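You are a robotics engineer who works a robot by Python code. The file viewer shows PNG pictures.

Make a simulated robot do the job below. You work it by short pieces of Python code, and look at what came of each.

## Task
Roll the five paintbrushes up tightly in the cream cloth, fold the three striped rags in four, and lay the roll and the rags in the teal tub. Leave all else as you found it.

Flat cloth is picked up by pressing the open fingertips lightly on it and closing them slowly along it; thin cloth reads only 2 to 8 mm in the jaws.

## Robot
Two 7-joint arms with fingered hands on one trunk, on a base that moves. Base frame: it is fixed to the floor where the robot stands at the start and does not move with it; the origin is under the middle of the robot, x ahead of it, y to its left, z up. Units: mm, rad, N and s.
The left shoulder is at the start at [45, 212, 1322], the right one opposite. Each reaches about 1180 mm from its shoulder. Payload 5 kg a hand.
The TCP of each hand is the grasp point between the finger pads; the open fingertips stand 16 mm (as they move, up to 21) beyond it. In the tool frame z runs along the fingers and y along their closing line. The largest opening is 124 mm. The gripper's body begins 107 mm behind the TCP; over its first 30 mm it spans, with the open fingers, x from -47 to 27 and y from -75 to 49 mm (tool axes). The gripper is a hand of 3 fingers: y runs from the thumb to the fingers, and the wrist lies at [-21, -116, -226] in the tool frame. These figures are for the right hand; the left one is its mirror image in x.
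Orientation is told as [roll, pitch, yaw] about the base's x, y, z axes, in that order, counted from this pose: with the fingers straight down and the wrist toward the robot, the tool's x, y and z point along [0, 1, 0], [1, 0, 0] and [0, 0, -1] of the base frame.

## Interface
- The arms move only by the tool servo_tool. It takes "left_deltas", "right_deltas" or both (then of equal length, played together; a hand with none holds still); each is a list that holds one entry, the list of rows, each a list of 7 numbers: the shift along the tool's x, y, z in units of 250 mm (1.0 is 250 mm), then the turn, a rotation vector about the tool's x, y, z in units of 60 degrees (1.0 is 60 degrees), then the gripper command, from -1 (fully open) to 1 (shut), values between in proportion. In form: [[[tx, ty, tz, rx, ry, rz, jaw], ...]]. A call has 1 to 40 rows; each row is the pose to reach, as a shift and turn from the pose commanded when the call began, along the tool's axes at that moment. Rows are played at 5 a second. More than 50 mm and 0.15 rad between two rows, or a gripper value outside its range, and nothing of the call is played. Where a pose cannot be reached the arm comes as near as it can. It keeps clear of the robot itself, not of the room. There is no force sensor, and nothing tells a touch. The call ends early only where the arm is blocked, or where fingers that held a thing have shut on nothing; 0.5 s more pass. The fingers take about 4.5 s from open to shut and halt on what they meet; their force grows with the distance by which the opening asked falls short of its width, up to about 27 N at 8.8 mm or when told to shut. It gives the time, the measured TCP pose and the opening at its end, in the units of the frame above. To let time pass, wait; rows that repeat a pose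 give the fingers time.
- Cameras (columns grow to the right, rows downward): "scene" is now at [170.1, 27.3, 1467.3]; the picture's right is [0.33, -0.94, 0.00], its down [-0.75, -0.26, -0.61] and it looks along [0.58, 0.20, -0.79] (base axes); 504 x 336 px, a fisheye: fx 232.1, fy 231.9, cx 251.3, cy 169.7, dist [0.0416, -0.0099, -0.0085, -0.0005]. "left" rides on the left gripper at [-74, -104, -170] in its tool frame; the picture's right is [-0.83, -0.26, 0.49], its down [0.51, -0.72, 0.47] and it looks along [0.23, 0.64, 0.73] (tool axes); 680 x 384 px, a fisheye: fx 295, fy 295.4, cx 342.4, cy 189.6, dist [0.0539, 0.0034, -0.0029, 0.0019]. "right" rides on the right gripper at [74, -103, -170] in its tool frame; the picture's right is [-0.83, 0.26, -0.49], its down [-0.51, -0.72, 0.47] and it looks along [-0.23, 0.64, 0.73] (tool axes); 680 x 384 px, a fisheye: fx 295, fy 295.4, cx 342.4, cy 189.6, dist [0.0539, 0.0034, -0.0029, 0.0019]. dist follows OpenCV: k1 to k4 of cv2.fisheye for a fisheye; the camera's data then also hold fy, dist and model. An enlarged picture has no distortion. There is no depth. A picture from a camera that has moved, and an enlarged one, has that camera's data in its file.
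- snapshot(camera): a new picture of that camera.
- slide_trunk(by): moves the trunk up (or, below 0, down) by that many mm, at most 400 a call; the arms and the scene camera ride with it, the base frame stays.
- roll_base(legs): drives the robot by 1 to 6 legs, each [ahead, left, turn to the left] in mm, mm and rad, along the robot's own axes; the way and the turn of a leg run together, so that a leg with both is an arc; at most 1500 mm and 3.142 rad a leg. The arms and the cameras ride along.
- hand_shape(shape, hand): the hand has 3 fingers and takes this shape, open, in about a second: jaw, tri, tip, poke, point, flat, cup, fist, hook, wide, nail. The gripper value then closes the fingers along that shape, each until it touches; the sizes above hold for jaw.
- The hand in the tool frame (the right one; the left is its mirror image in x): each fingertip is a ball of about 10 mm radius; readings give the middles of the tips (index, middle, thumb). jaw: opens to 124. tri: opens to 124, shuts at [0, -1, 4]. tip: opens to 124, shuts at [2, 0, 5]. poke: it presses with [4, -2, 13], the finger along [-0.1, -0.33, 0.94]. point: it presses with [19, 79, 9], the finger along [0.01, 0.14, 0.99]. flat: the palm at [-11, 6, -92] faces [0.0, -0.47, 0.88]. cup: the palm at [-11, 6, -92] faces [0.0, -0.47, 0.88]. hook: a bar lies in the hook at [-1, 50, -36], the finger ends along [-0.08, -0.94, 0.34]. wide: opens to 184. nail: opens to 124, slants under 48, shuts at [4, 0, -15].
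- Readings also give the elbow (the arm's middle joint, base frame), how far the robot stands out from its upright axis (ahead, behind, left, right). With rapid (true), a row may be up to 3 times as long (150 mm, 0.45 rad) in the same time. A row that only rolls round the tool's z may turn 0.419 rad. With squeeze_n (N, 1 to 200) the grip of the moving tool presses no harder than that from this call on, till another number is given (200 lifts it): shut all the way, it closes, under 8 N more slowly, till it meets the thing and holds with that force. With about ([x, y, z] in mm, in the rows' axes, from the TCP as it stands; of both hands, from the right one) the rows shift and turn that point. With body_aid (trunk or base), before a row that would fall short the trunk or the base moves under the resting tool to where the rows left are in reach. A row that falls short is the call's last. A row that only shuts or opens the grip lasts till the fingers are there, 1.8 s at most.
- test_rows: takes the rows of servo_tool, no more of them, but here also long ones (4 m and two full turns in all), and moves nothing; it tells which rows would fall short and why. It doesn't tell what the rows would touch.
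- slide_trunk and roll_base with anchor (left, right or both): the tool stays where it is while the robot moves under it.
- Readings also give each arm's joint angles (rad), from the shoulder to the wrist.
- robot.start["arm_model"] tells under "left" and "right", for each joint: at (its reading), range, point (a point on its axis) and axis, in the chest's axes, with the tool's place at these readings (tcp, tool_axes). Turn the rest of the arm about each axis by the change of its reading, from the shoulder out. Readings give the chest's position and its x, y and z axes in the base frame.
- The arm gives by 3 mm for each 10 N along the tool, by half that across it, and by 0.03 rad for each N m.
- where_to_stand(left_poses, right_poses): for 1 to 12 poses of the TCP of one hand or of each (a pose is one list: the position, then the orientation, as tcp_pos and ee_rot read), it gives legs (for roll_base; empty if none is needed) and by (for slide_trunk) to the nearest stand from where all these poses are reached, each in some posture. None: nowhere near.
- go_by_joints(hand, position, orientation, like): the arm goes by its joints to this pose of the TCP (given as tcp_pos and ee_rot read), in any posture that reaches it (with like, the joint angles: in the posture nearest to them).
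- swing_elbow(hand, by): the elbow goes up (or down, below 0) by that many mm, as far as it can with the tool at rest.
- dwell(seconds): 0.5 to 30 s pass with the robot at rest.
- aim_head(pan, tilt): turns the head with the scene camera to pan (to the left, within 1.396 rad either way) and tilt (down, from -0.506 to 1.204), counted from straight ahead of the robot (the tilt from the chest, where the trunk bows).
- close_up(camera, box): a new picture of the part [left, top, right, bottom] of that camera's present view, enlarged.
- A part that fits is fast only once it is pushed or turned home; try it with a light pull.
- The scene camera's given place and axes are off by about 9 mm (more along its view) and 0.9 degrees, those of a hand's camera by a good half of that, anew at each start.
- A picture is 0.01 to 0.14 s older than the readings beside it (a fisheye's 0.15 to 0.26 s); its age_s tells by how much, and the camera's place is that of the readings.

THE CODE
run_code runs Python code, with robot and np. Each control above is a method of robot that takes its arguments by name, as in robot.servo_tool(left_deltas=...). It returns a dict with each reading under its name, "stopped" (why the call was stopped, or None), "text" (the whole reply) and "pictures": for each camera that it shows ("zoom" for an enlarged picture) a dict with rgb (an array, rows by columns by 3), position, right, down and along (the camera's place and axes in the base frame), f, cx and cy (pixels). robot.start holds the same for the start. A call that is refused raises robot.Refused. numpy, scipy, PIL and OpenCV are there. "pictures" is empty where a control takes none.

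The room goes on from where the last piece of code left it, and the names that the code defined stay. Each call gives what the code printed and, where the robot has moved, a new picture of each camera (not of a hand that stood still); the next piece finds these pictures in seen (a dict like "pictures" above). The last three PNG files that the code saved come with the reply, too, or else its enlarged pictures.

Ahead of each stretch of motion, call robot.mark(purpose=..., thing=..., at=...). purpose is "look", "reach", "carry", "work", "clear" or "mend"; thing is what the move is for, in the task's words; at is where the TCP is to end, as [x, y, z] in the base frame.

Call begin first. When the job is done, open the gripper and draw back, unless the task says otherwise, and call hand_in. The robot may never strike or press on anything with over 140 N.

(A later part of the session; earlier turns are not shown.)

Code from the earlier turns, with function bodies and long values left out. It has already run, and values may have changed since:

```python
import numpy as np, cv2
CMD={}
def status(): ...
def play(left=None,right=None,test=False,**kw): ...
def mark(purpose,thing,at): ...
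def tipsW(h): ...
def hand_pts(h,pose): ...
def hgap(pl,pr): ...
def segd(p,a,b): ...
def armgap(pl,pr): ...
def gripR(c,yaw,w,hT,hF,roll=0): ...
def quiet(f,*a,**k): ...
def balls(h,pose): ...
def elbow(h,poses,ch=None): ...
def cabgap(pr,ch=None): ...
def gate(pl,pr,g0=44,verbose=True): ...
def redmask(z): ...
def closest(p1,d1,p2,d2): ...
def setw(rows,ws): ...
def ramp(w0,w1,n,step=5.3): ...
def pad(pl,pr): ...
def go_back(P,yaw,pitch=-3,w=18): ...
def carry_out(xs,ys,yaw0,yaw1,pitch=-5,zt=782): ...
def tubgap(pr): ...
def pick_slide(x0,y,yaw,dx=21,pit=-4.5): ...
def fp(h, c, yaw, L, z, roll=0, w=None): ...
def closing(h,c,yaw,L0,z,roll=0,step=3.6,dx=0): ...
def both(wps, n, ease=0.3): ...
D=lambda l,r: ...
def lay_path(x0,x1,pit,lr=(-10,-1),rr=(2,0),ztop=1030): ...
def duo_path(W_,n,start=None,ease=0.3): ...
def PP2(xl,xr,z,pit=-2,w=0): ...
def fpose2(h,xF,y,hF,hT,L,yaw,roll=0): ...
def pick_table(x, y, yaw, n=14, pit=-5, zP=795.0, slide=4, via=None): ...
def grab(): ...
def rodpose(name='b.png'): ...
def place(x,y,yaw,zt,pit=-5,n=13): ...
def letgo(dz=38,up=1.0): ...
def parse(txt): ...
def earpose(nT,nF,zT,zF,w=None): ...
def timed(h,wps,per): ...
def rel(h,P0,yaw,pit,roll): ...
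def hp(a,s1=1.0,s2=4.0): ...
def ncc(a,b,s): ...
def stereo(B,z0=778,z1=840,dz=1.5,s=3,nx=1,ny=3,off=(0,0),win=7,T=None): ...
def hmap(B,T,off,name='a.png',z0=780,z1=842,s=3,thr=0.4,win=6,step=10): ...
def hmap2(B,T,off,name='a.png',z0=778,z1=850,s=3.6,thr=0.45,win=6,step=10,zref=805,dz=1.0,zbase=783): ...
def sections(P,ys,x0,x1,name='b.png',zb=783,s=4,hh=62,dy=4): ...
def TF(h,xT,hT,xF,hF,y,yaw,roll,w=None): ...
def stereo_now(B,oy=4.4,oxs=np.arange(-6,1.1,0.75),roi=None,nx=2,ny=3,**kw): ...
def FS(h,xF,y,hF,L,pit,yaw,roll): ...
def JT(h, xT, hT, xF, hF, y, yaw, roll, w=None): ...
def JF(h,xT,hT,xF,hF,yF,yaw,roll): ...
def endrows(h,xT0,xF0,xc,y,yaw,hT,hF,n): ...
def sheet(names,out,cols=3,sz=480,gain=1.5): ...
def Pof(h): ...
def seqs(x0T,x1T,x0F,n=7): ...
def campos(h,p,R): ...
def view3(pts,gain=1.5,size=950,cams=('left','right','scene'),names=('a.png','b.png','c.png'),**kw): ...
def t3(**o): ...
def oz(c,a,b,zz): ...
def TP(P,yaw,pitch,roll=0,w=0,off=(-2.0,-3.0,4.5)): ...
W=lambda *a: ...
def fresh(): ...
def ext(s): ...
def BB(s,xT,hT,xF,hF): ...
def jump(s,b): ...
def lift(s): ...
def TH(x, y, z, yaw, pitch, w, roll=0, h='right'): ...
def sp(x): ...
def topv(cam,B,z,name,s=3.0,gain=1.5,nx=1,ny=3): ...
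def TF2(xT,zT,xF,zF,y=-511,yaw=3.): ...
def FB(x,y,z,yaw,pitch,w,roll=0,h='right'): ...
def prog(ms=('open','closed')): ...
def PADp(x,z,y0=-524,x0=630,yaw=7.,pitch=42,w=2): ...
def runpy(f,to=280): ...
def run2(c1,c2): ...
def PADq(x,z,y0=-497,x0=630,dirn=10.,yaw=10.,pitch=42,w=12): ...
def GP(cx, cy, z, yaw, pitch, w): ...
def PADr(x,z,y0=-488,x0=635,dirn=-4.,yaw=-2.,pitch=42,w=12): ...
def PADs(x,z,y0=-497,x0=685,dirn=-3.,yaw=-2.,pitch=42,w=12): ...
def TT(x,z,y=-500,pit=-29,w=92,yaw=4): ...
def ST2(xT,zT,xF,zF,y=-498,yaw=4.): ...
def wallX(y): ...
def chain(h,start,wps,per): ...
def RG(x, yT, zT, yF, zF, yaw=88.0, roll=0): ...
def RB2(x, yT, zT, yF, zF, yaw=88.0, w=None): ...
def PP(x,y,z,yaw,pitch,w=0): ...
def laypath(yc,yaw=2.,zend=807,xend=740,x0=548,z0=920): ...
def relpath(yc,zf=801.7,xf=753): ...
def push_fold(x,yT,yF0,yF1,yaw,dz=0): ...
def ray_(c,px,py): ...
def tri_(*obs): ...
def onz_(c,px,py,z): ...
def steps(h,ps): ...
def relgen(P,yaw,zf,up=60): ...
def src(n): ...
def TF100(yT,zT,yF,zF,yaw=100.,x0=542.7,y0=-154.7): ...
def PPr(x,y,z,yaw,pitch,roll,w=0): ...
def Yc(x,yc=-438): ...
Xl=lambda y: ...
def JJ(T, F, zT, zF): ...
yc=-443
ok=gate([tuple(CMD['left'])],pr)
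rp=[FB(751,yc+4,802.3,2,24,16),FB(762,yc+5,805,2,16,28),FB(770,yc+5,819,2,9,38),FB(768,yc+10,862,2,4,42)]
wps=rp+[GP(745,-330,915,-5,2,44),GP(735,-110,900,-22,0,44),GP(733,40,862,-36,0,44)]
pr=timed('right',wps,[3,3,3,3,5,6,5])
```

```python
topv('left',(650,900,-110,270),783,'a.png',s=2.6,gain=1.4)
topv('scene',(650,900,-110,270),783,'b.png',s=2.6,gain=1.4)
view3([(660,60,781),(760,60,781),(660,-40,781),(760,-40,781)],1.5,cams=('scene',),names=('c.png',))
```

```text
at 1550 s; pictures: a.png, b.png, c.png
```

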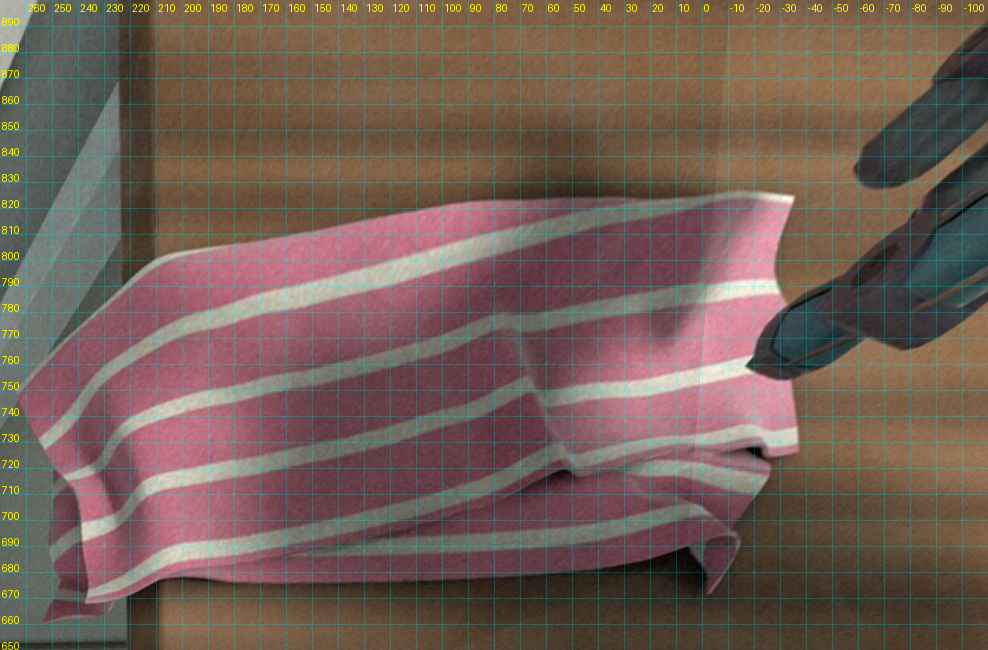

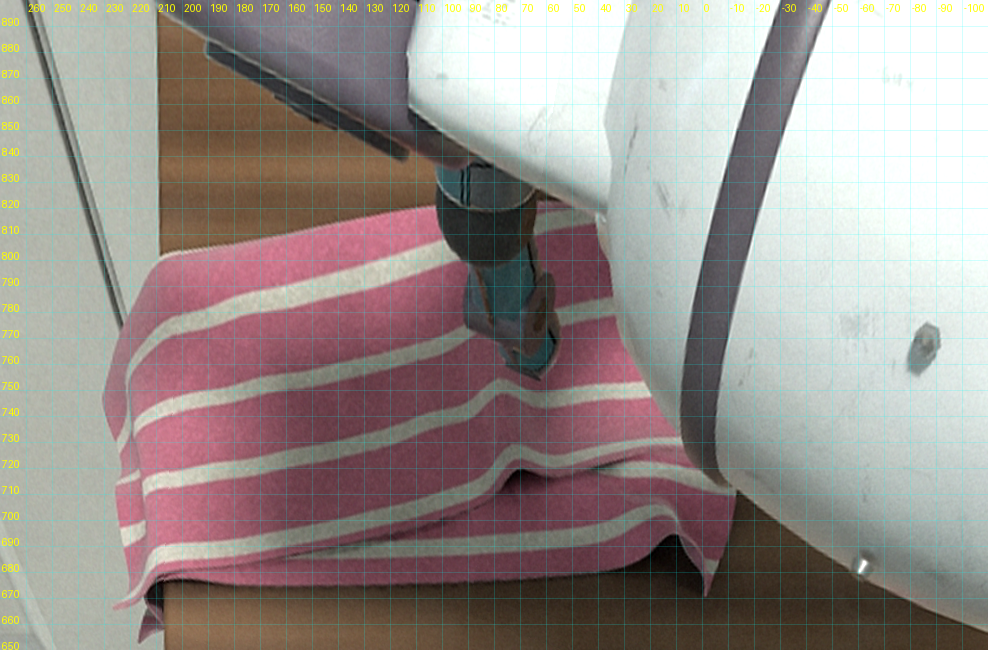

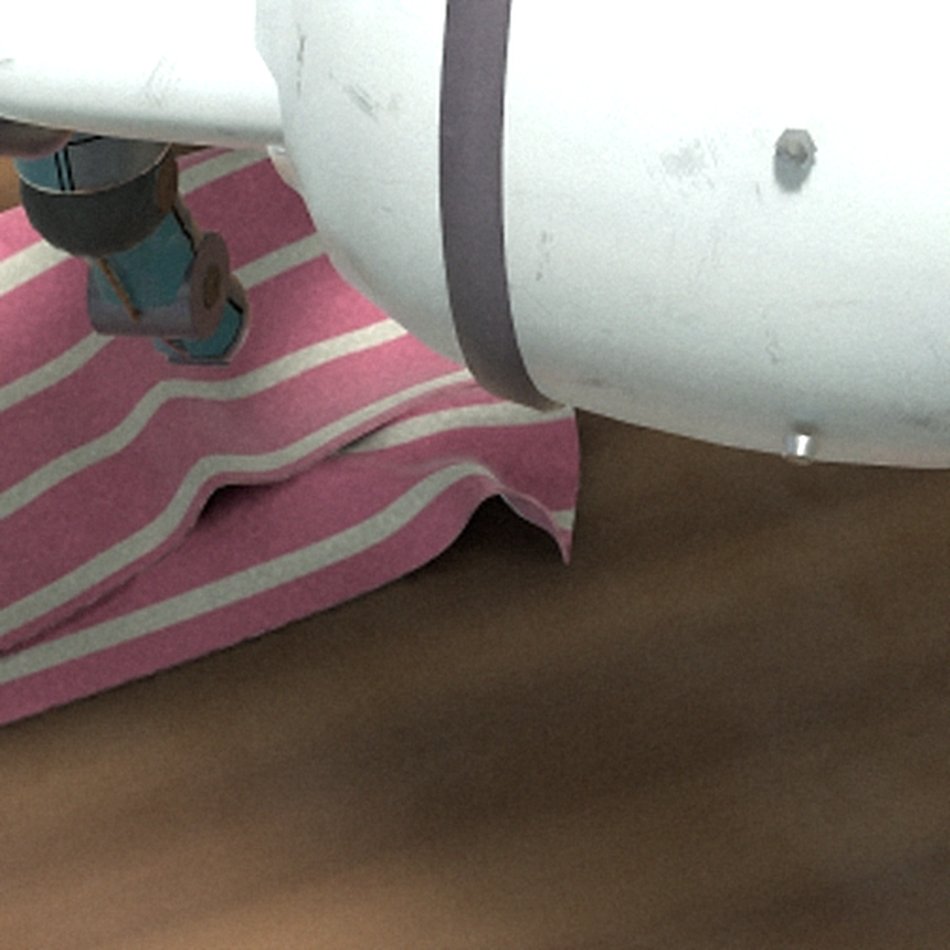

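```python
T=np.array([768.,12.]); F=np.array([752.,132.]); D=np.array([-100.,-74.])
pr=timed('right',[GP(745,55,872,10,0,62),GP(756,68,852,60,0,86),JJ(T,F,812,810)],[6,7,6])
pr+=[JJ(T,F,800,798),JJ(T,F,793.2,791.3)]+[JJ(T+D*s,F+D*s,793.2,791.3) for s in np.linspace(0,1,10)[1:]]
print(len(pr),steps('right',pr),round(pr[-1][2]))
if gate([tuple(CMD['left'])],pr):
    mark('mend','pink rag: slide it onto the table',pr[-1][0]); play(None,pr); status(); print(tipsW('right').round(1))
    topv('left',(540,790,-140,240),783,'a.png',s=2.6,gain=1.4)
    view3([(560,230,781),(730,230,781),(560,90,781),(730,90,781)],1.4,cams=('left','scene'),names=('b.png','c.png'))
```

```text
30 (14, 0.135) 100
left err 0.0 margin [1.05, 1.01, 0.5, 0.38, 1.7, 1.4, 2.7] elbowY 777.0 wristY 508.0 max dw 0
right err 0.3 margin [1.49, 0.63, 0.96, 0.84, 0.99, 0.43, 1.42] elbowY -373.0 wristY -111.0 max dw 3.4
camgap 336 | hgap 220 arm 302 cab 493 -> True
left W [613.9 426.7 952.9] ypr [-34.9  -0.1   0. ] w 120.1 | cmd-meas [ 0.2 -2.   0.2] [0.2 0.  0. ] elbow [ 214.  778. 1332.] q [1.92, 1.56, -2.07, 2.13, 1.17, -0.6, 0.29]
right W [659.5  -0.5 799. ] ypr [99.4 -0.2 -0.3] w 91.2 | cmd-meas [-1.2 -1.6 -2. ] [-0.6  0.2 -0.2] elbow [ 359. -371. 1142.] q [1.33, 0.52, -1.49, 1.39, 1.8, -1.04, -1.25]
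t 1555.9 stopped None trunk [-528.0, 35.0]
[[642.7  51.7 794. ]
 [666.7  59.3 795.7]
 [668.1 -56.4 795.3]]
at 1556 s; pictures: scene, right, a.png, b.png, c.png
```

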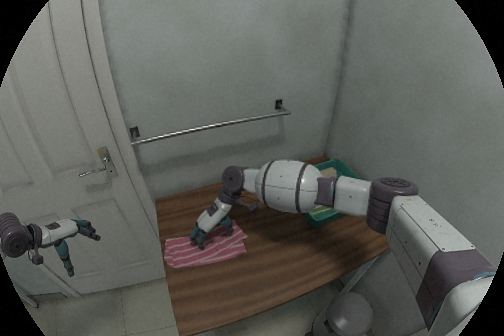

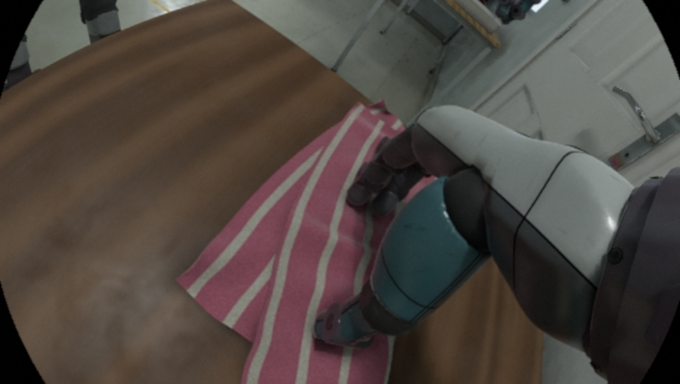

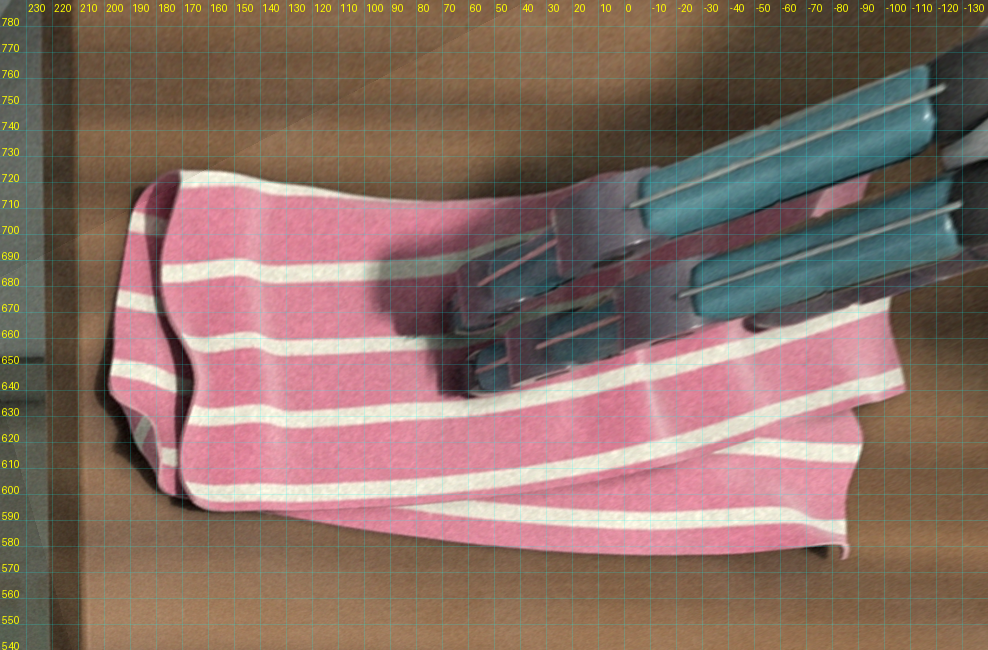

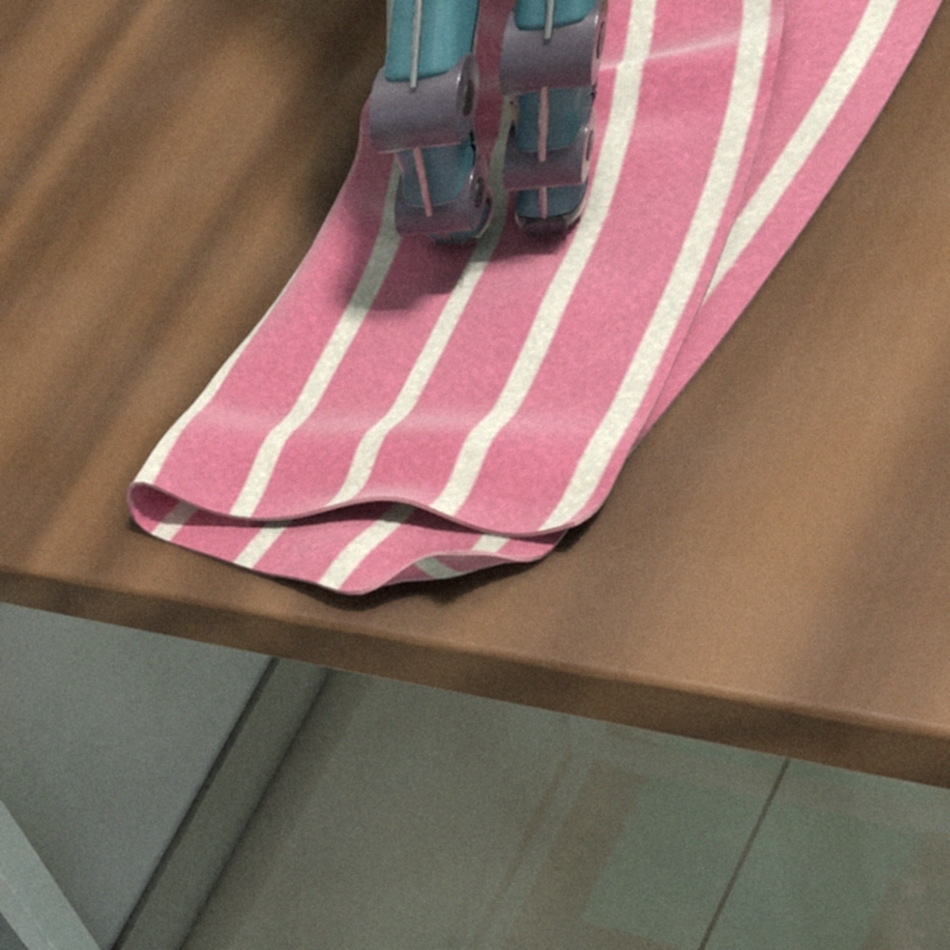

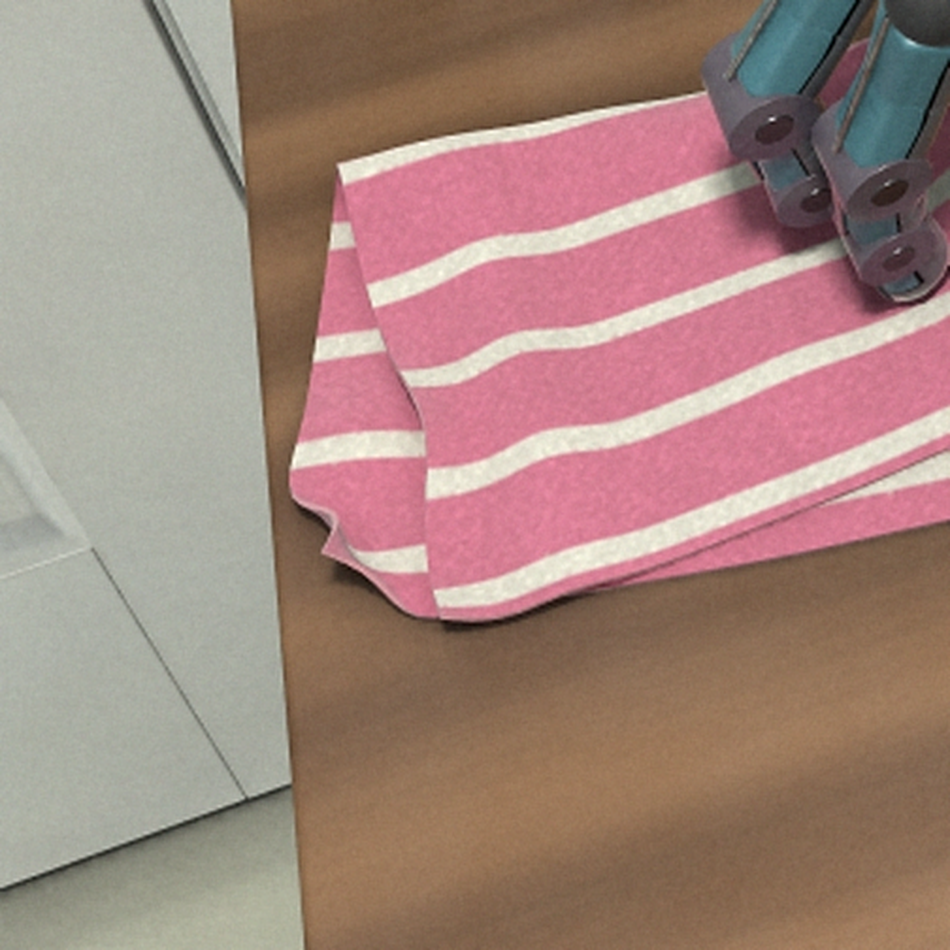

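```python
T=np.array([594.,10.]); F=np.array([613.,92.]); d=np.array([0.08,1.]); d/=np.linalg.norm(d)
p0,Rq,w0=CMD['right']
pr=timed('right',[(p0+[-2,2,12],Rq,w0),JJ((622,-18),(632,80),820,819),JJ(T,F,806,804)],[2,4,3])
pr+=[JJ(T,F,797,796),JJ(T,F,791.2,791.0)]+[JJ(T,F+d*s,791.0,790.8) for s in np.linspace(0,34,8)[1:]]; pr.append(pr[-1])
print(len(pr),steps('right',pr),round(pr[-1][2]))
if gate([tuple(CMD['left'])],pr):
    mark('mend','pink rag: bring its two layers flush',pr[-1][0]); play(None,pr); status(); print(tipsW('right').round(1))
    topv('left',(540,790,-140,240),783,'a.png',s=2.6,gain=1.4)
    view3([(560,230,781),(730,230,781),(560,90,781),(730,90,781)],1.4,cams=('left','scene'),names=('b.png','c.png'))
```

```text
19 (13, 0.069) 97
left err 0.0 margin [1.05, 1.01, 0.5, 0.38, 1.7, 1.4, 2.7] elbowY 777.0 wristY 508.0 max dw 0
right err 0.1 margin [1.61, 0.92, 0.98, 0.82, 1.06, 0.96, 1.76] elbowY -401.0 wristY -111.0 max dw 5.6
camgap 474 | hgap 285 arm 426 cab 466 -> True
left W [614.3 426.7 952.9] ypr [-34.9  -0.1   0. ] w 120.1 | cmd-meas [-0.2 -2.   0.2] [0.2 0.  0. ] elbow [ 213.  778. 1331.] q [1.92, 1.56, -2.06, 2.13, 1.17, -0.6, 0.29]
right W [604.1  68.8 797.5] ypr [80.8 -0.8 -0.1] w 102.9 | cmd-meas [-0.9 -0.5 -1.8] [-0.4  0.2  0.3] elbow [ 344. -389. 1141.] q [1.33, 0.56, -1.59, 1.66, 1.49, -0.75, -0.62]
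t 1560.2 stopped None trunk [-528.0, 35.0]
[[605.1 132.2 793.7]
 [629.8 130.3 793.7]
 [593.8   8.3 793.2]]
at 1561 s; pictures: scene, right, a.png, b.png, c.png
```

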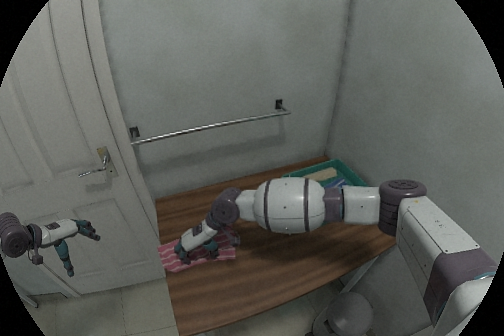

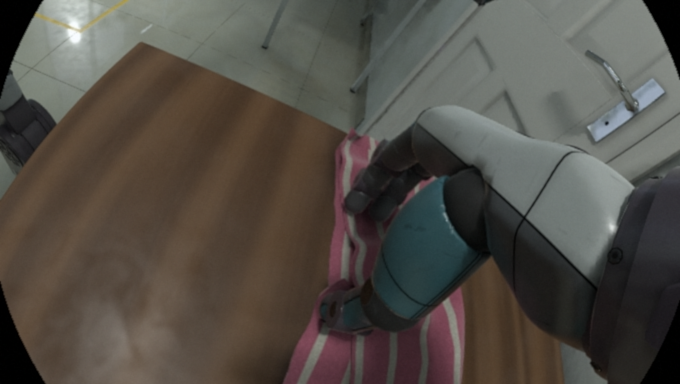

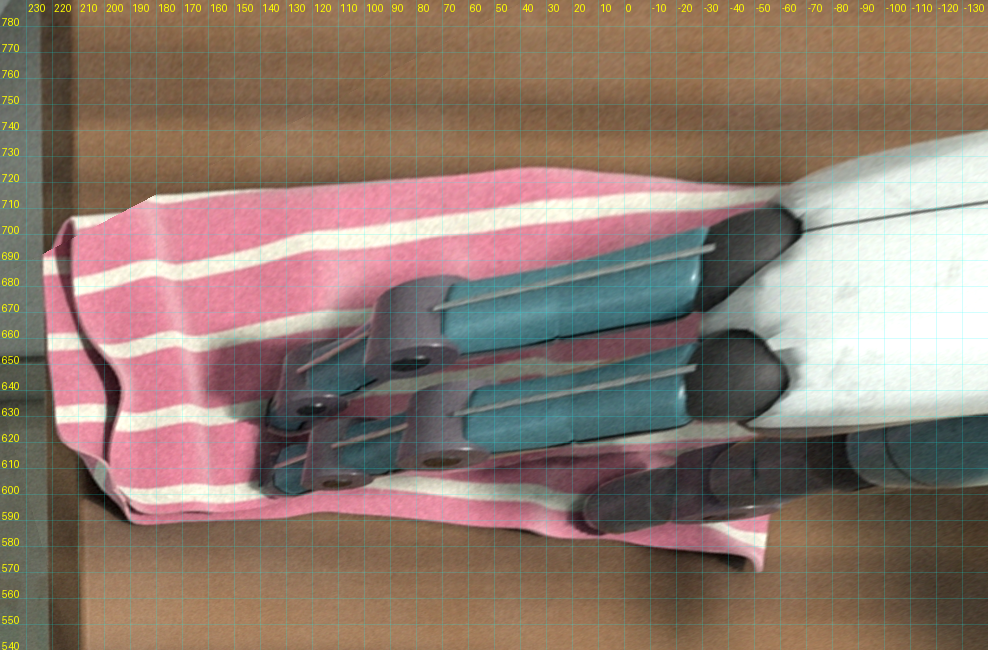

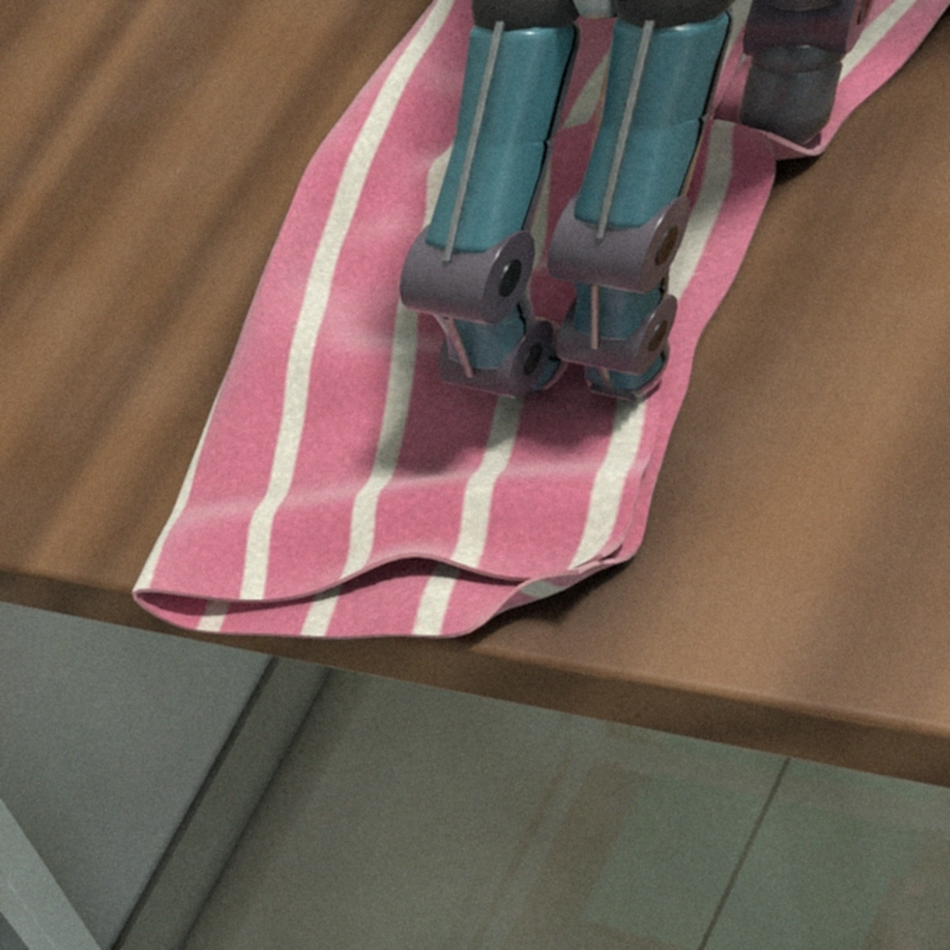

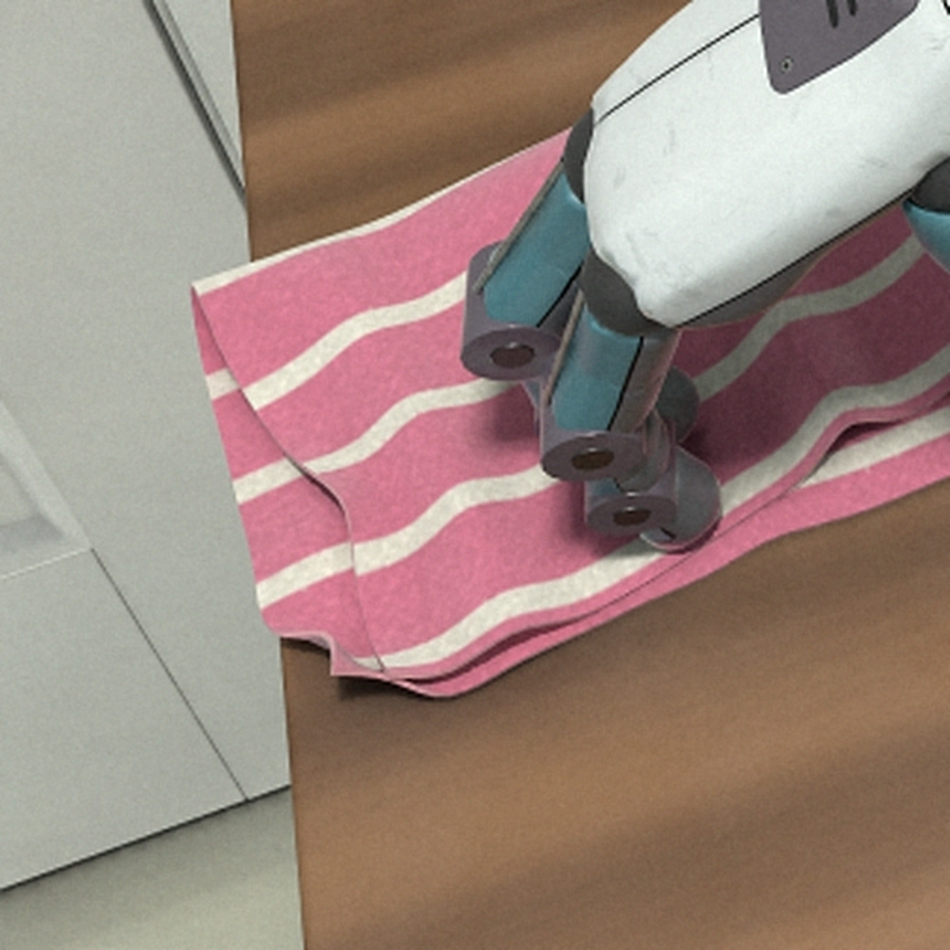

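```python
T=np.array([594.,8.]); F=np.array([616.,96.])
pr=[JJ(T,(616,126),791,797),JJ(T,(616,121),789.5,801)]+[JJ(T,(616,y),788.0,802) for y in np.linspace(116,96,5)]+[JJ(T,F,788.0,797)]*2
mark('mend','pink rag: bring its two layers flush',pr[-1][0]); play(None,pr); status(); print(tipsW('right').round(1))
view3([(560,140,781),(700,140,781),(560,-60,781),(700,-60,781)],1.4,cams=('right','scene'))
```

```text
left W [613.7 427.2 953. ] ypr [-34.9  -0.1   0. ] w 120.1 | cmd-meas [ 0.3 -2.5  0.1] [0.2 0.  0. ] elbow [ 213.  778. 1332.] q [1.92, 1.56, -2.07, 2.13, 1.17, -0.6, 0.29]
right W [604.4  53.4 803. ] ypr [78.1 -5.7 -0.1] w 69.3 | cmd-meas [-1.2 -1.5 -5.2] [ 0.6 -0.   0.1] elbow [ 322. -410. 1138.] q [1.29, 0.62, -1.56, 1.68, 1.55, -0.68, -0.68]
t 1563.6 stopped None trunk [-528.0, 35.0]
[[605.6  98.  803.1]
 [628.7  94.3 801.8]
 [595.7  11.2 794.7]]
at 1564 s; pictures: scene, right, a.png, b.png
```

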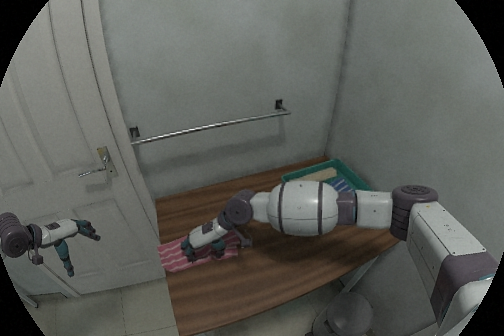

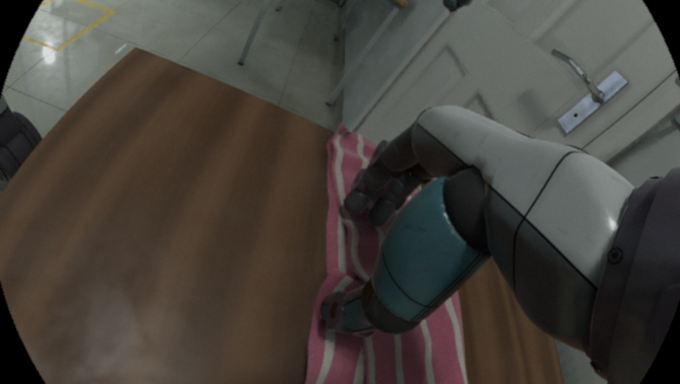

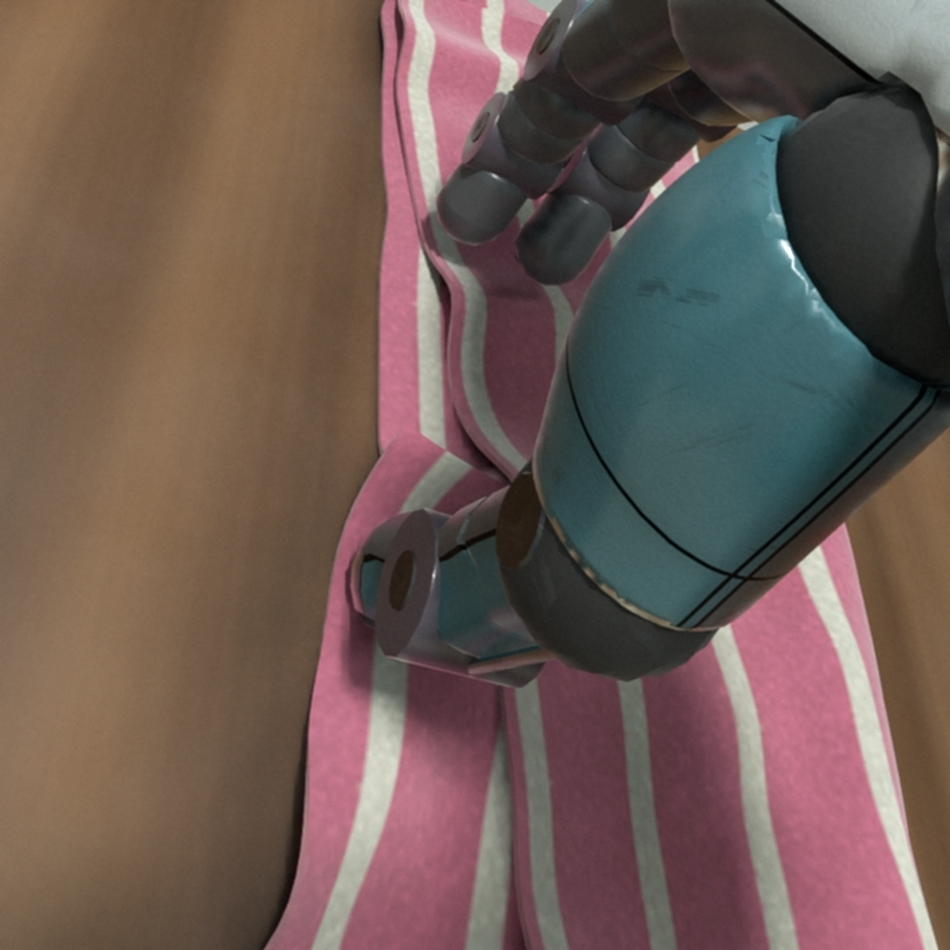

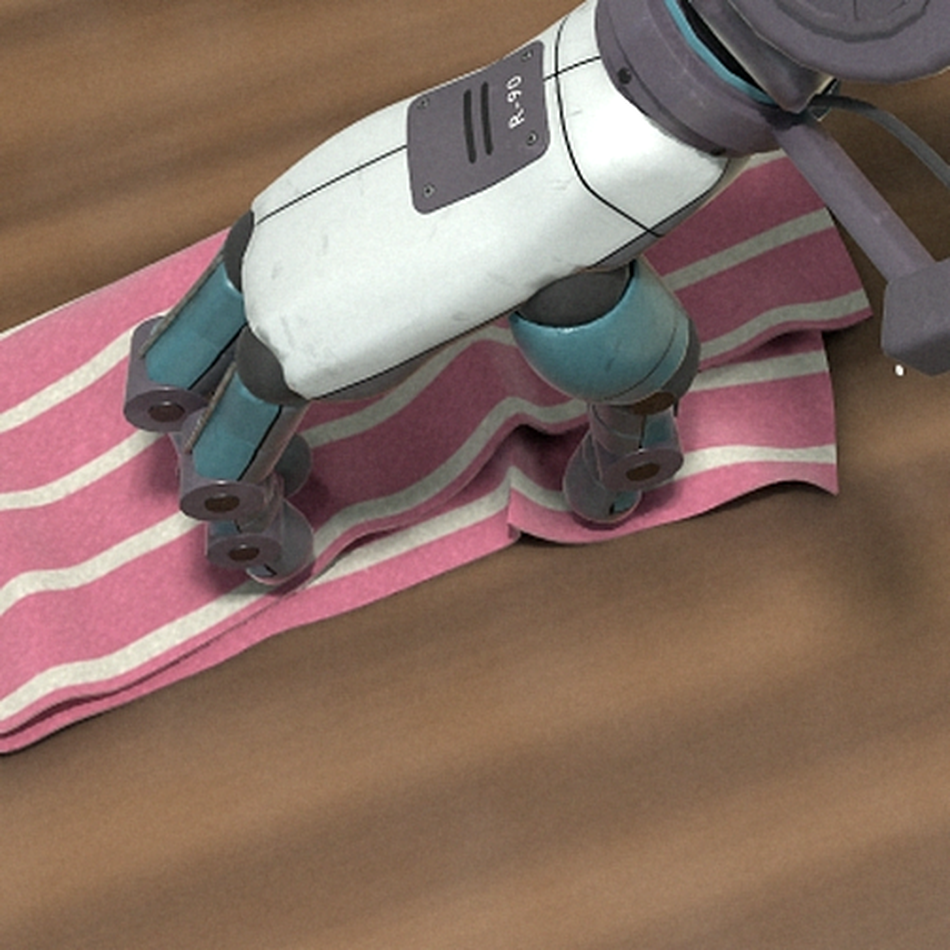

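```python
import time
status()
print(tipsW('right'))
import inspect
```

```text
left W [613.7 427.2 953. ] ypr [-34.9  -0.1   0. ] w 120.1 | cmd-meas [ 0.3 -2.5  0.1] [0.2 0.  0. ] elbow [ 213.  778. 1332.] q [1.92, 1.56, -2.07, 2.13, 1.17, -0.6, 0.29]
right W [604.4  53.4 803. ] ypr [78.1 -5.7 -0.1] w 69.3 | cmd-meas [-1.2 -1.5 -5.2] [ 0.6 -0.   0.1] elbow [ 322. -410. 1138.] q [1.29, 0.62, -1.56, 1.68, 1.55, -0.68, -0.68]
t 1563.6 stopped None trunk [-528.0, 35.0]
[[605.6  98.  803.1]
 [628.7  94.3 801.8]
 [595.7  11.2 794.7]]
at 1564 s; pictures: none, as the robot has not moved
```

```python
topv('left',(540,780,-90,260),784,'a.png',s=3.0)
topv('scene',(540,780,-90,260),784,'b.png',s=3.0)
topv('right',(540,780,-90,260),784,'c.png',s=3.0)
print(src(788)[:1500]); print('-----'); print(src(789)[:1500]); print('-----'); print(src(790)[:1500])
```

```text
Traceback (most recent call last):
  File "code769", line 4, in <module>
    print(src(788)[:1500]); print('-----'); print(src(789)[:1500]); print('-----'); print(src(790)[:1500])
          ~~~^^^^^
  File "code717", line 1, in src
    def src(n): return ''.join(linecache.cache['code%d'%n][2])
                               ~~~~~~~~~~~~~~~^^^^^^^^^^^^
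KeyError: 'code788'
at 1564 s; pictures: a.png, b.png, c.png
```

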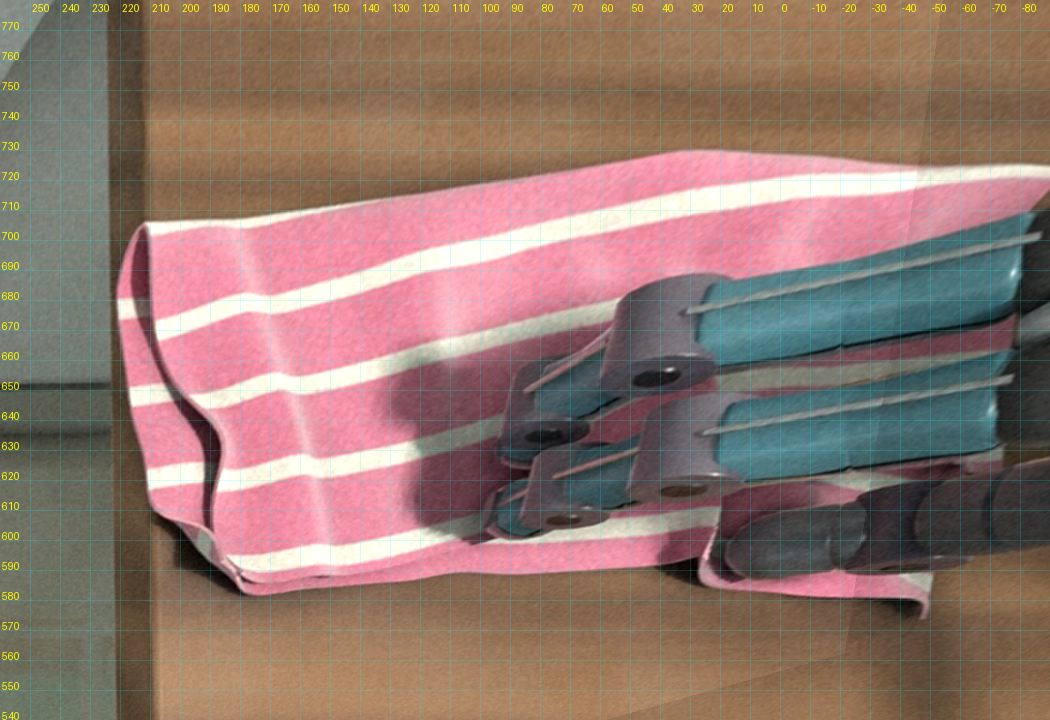

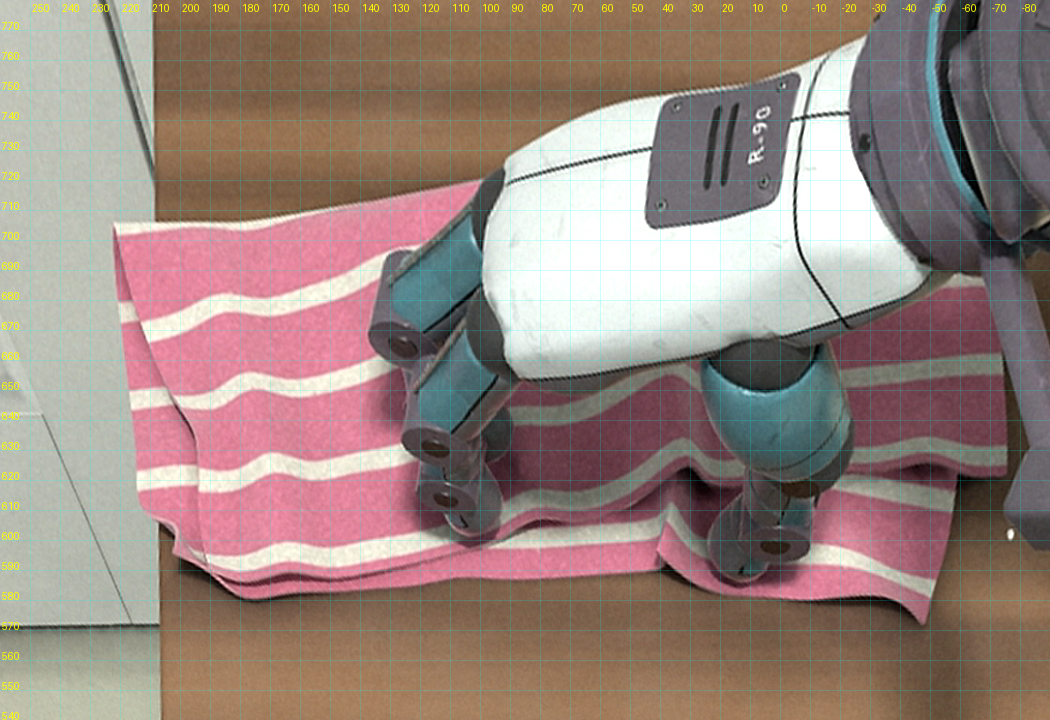

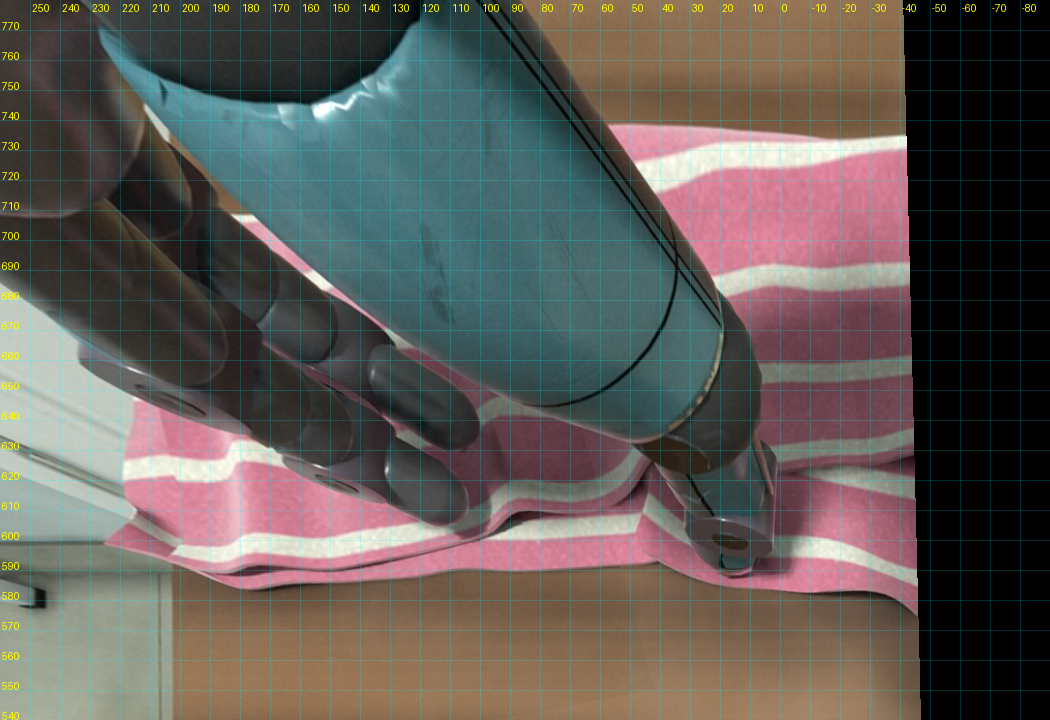

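```python
T=np.array([594.,8.]); F=np.array([616.,96.]); d=np.array([0.03,1.]); d/=np.linalg.norm(d)
pr=[JJ(T,F,788,792),JJ(T,F,788,788.5),JJ(T,F,788,787)]
for s in np.linspace(0,1,8)[1:]:
    pr.append(JJ(T,F+d*34*s,788-1.2*s,787+0.3*s))
pr.append(pr[-1])
print(len(pr),steps('right',pr),round(pr[-1][2]))
if gate([tuple(CMD['left'])],pr):
    mark('mend','pink rag: bring its two layers flush',pr[-1][0]); play(None,pr); status(); print(tipsW('right').round(1))
    topv('left',(540,780,-90,260),784,'a.png',s=3.0)
    topv('scene',(540,780,-90,260),784,'b.png',s=3.0)
    view3([(560,230,781),(730,230,781),(560,90,781),(730,90,781)],1.4,cams=('left',),names=('c.png',))
```

```text
11 (2, 0.055) 103
left err 0.0 margin [1.05, 1.01, 0.5, 0.38, 1.7, 1.4, 2.7] elbowY 777.0 wristY 508.0 max dw 0
right err 0.1 margin [1.63, 0.96, 0.96, 0.84, 1.35, 1.26, 2.36] elbowY -405.0 wristY -77.0 max dw 4.8
camgap 475 | hgap 286 arm 426 cab 460 -> True
left W [613.6 426.9 953.3] ypr [-34.9  -0.1   0. ] w 120.1 | cmd-meas [ 0.4 -2.2 -0.2] [0.2 0.  0. ] elbow [ 214.  778. 1332.] q [1.92, 1.56, -2.07, 2.13, 1.17, -0.6, 0.29]
right W [604.9  70.4 798.3] ypr [80.5 -0.5 -0.3] w 103.6 | cmd-meas [-1.1 -1.  -6.6] [0.2 0.3 0.4] elbow [ 346. -388. 1142.] q [1.33, 0.56, -1.6, 1.66, 1.48, -0.75, -0.61]
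t 1566.3 stopped None trunk [-528.0, 35.0]
[[605.8 126.3 792.2]
 [629.7 126.9 793.7]
 [596.6  14.8 792.6]]
at 1567 s; pictures: scene, right, a.png, b.png, c.png
```

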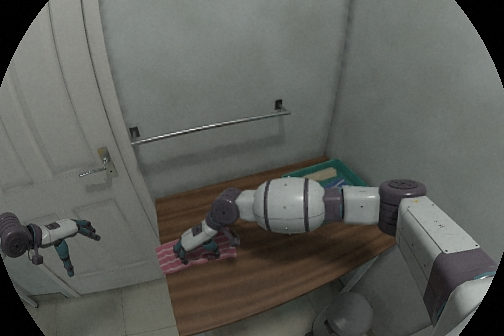

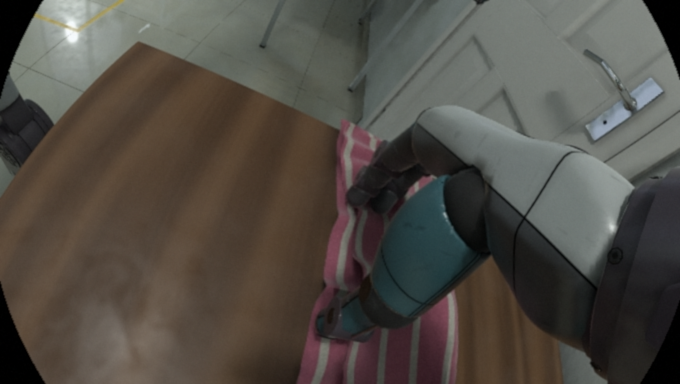

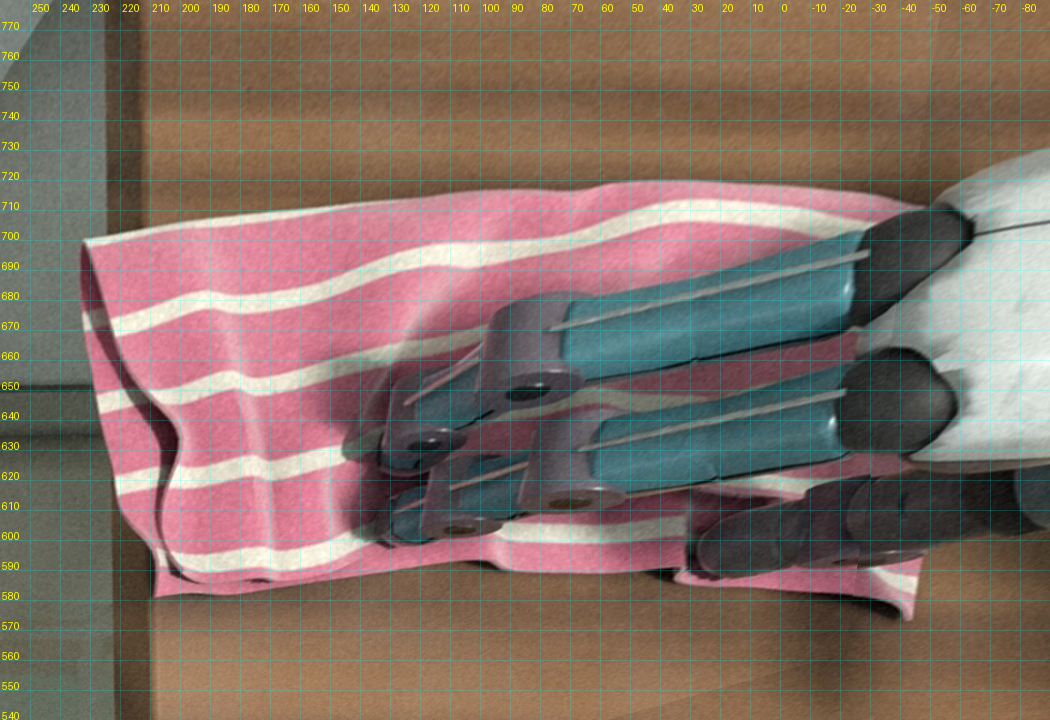

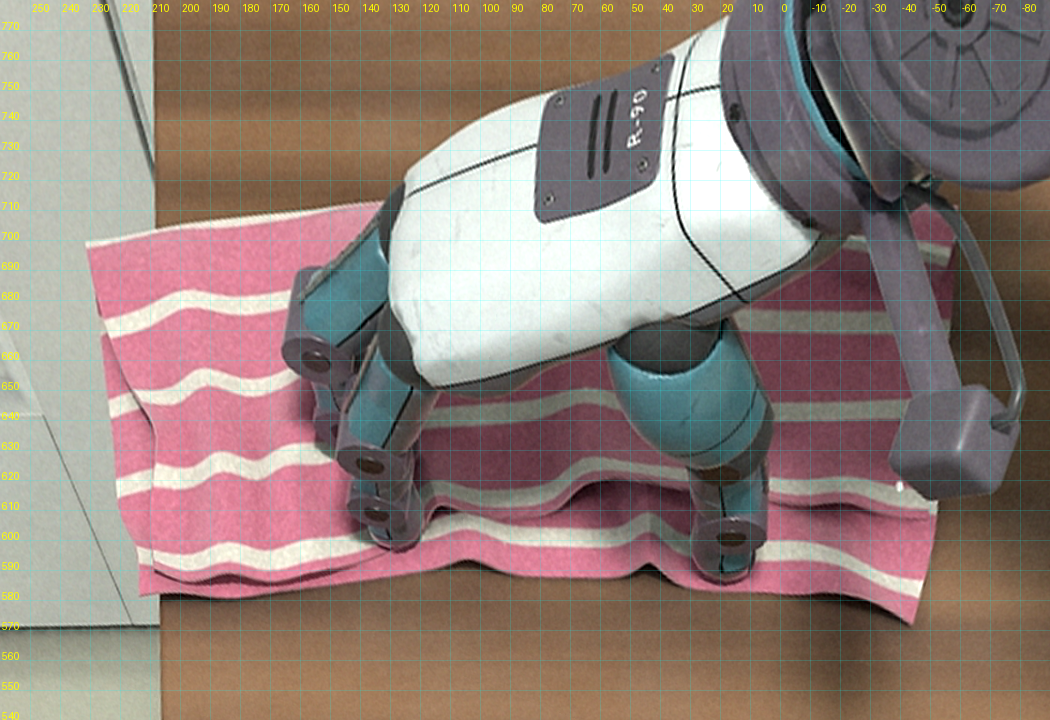

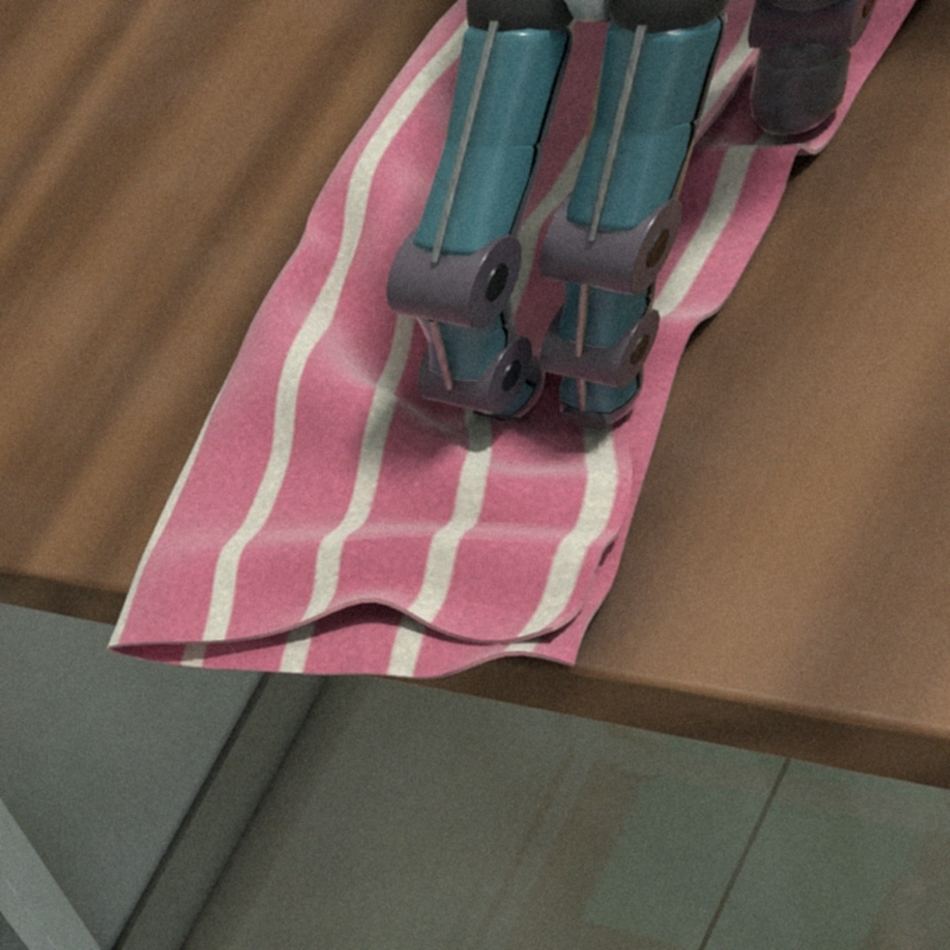

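```python
T=np.array([593.,7.]); F=np.array([617.,130.]); d=np.array([0.0,1.])
pr=[JJ(T,F+d*s,786.6,786.6) for s in (3,7,11,15,15)]
print(len(pr),steps('right',pr),round(pr[-1][2]))
if gate([tuple(CMD['left'])],pr):
    mark('mend','pink rag: bring its two layers flush',pr[-1][0]); play(None,pr); status(); print(tipsW('right').round(1))
    topv('left',(540,780,-90,260),784,'a.png',s=3.0)
    topv('scene',(540,780,-90,260),784,'b.png',s=3.0)
    view3([(560,230,781),(730,230,781),(560,90,781),(730,90,781)],1.4,cams=('left',),names=('c.png',))
```

```text
5 (2, 0.005) 119
left err 0.0 margin [1.05, 1.01, 0.5, 0.38, 1.7, 1.4, 2.7] elbowY 777.0 wristY 508.0 max dw 0
right err 0.0 margin [1.64, 0.94, 0.97, 0.86, 1.37, 1.25, 2.37] elbowY -385.0 wristY -49.0 max dw 4.1
camgap 469 | hgap 279 arm 417 cab 473 -> True
left W [613.9 426.5 953.4] ypr [-34.9  -0.1   0.1] w 120.1 | cmd-meas [ 0.1 -1.8 -0.3] [0.1 0.1 0. ] elbow [ 213.  778. 1332.] q [1.92, 1.56, -2.06, 2.13, 1.17, -0.6, 0.29]
right W [604.4  77.5 795.8] ypr [81.4 -1.2 -0.4] w 116.2 | cmd-meas [-1.1 -1.1 -5.1] [-0.7  0.5  0.1] elbow [ 348. -383. 1138.] q [1.32, 0.55, -1.59, 1.66, 1.49, -0.75, -0.63]
t 1568.0 stopped None trunk [-528.0, 35.0]
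[[608.2 148.4 793. ]
 [630.  146.7 794.2]
 [592.5   3.7 792.7]]
at 1569 s; pictures: scene, right, a.png, b.png, c.png
```

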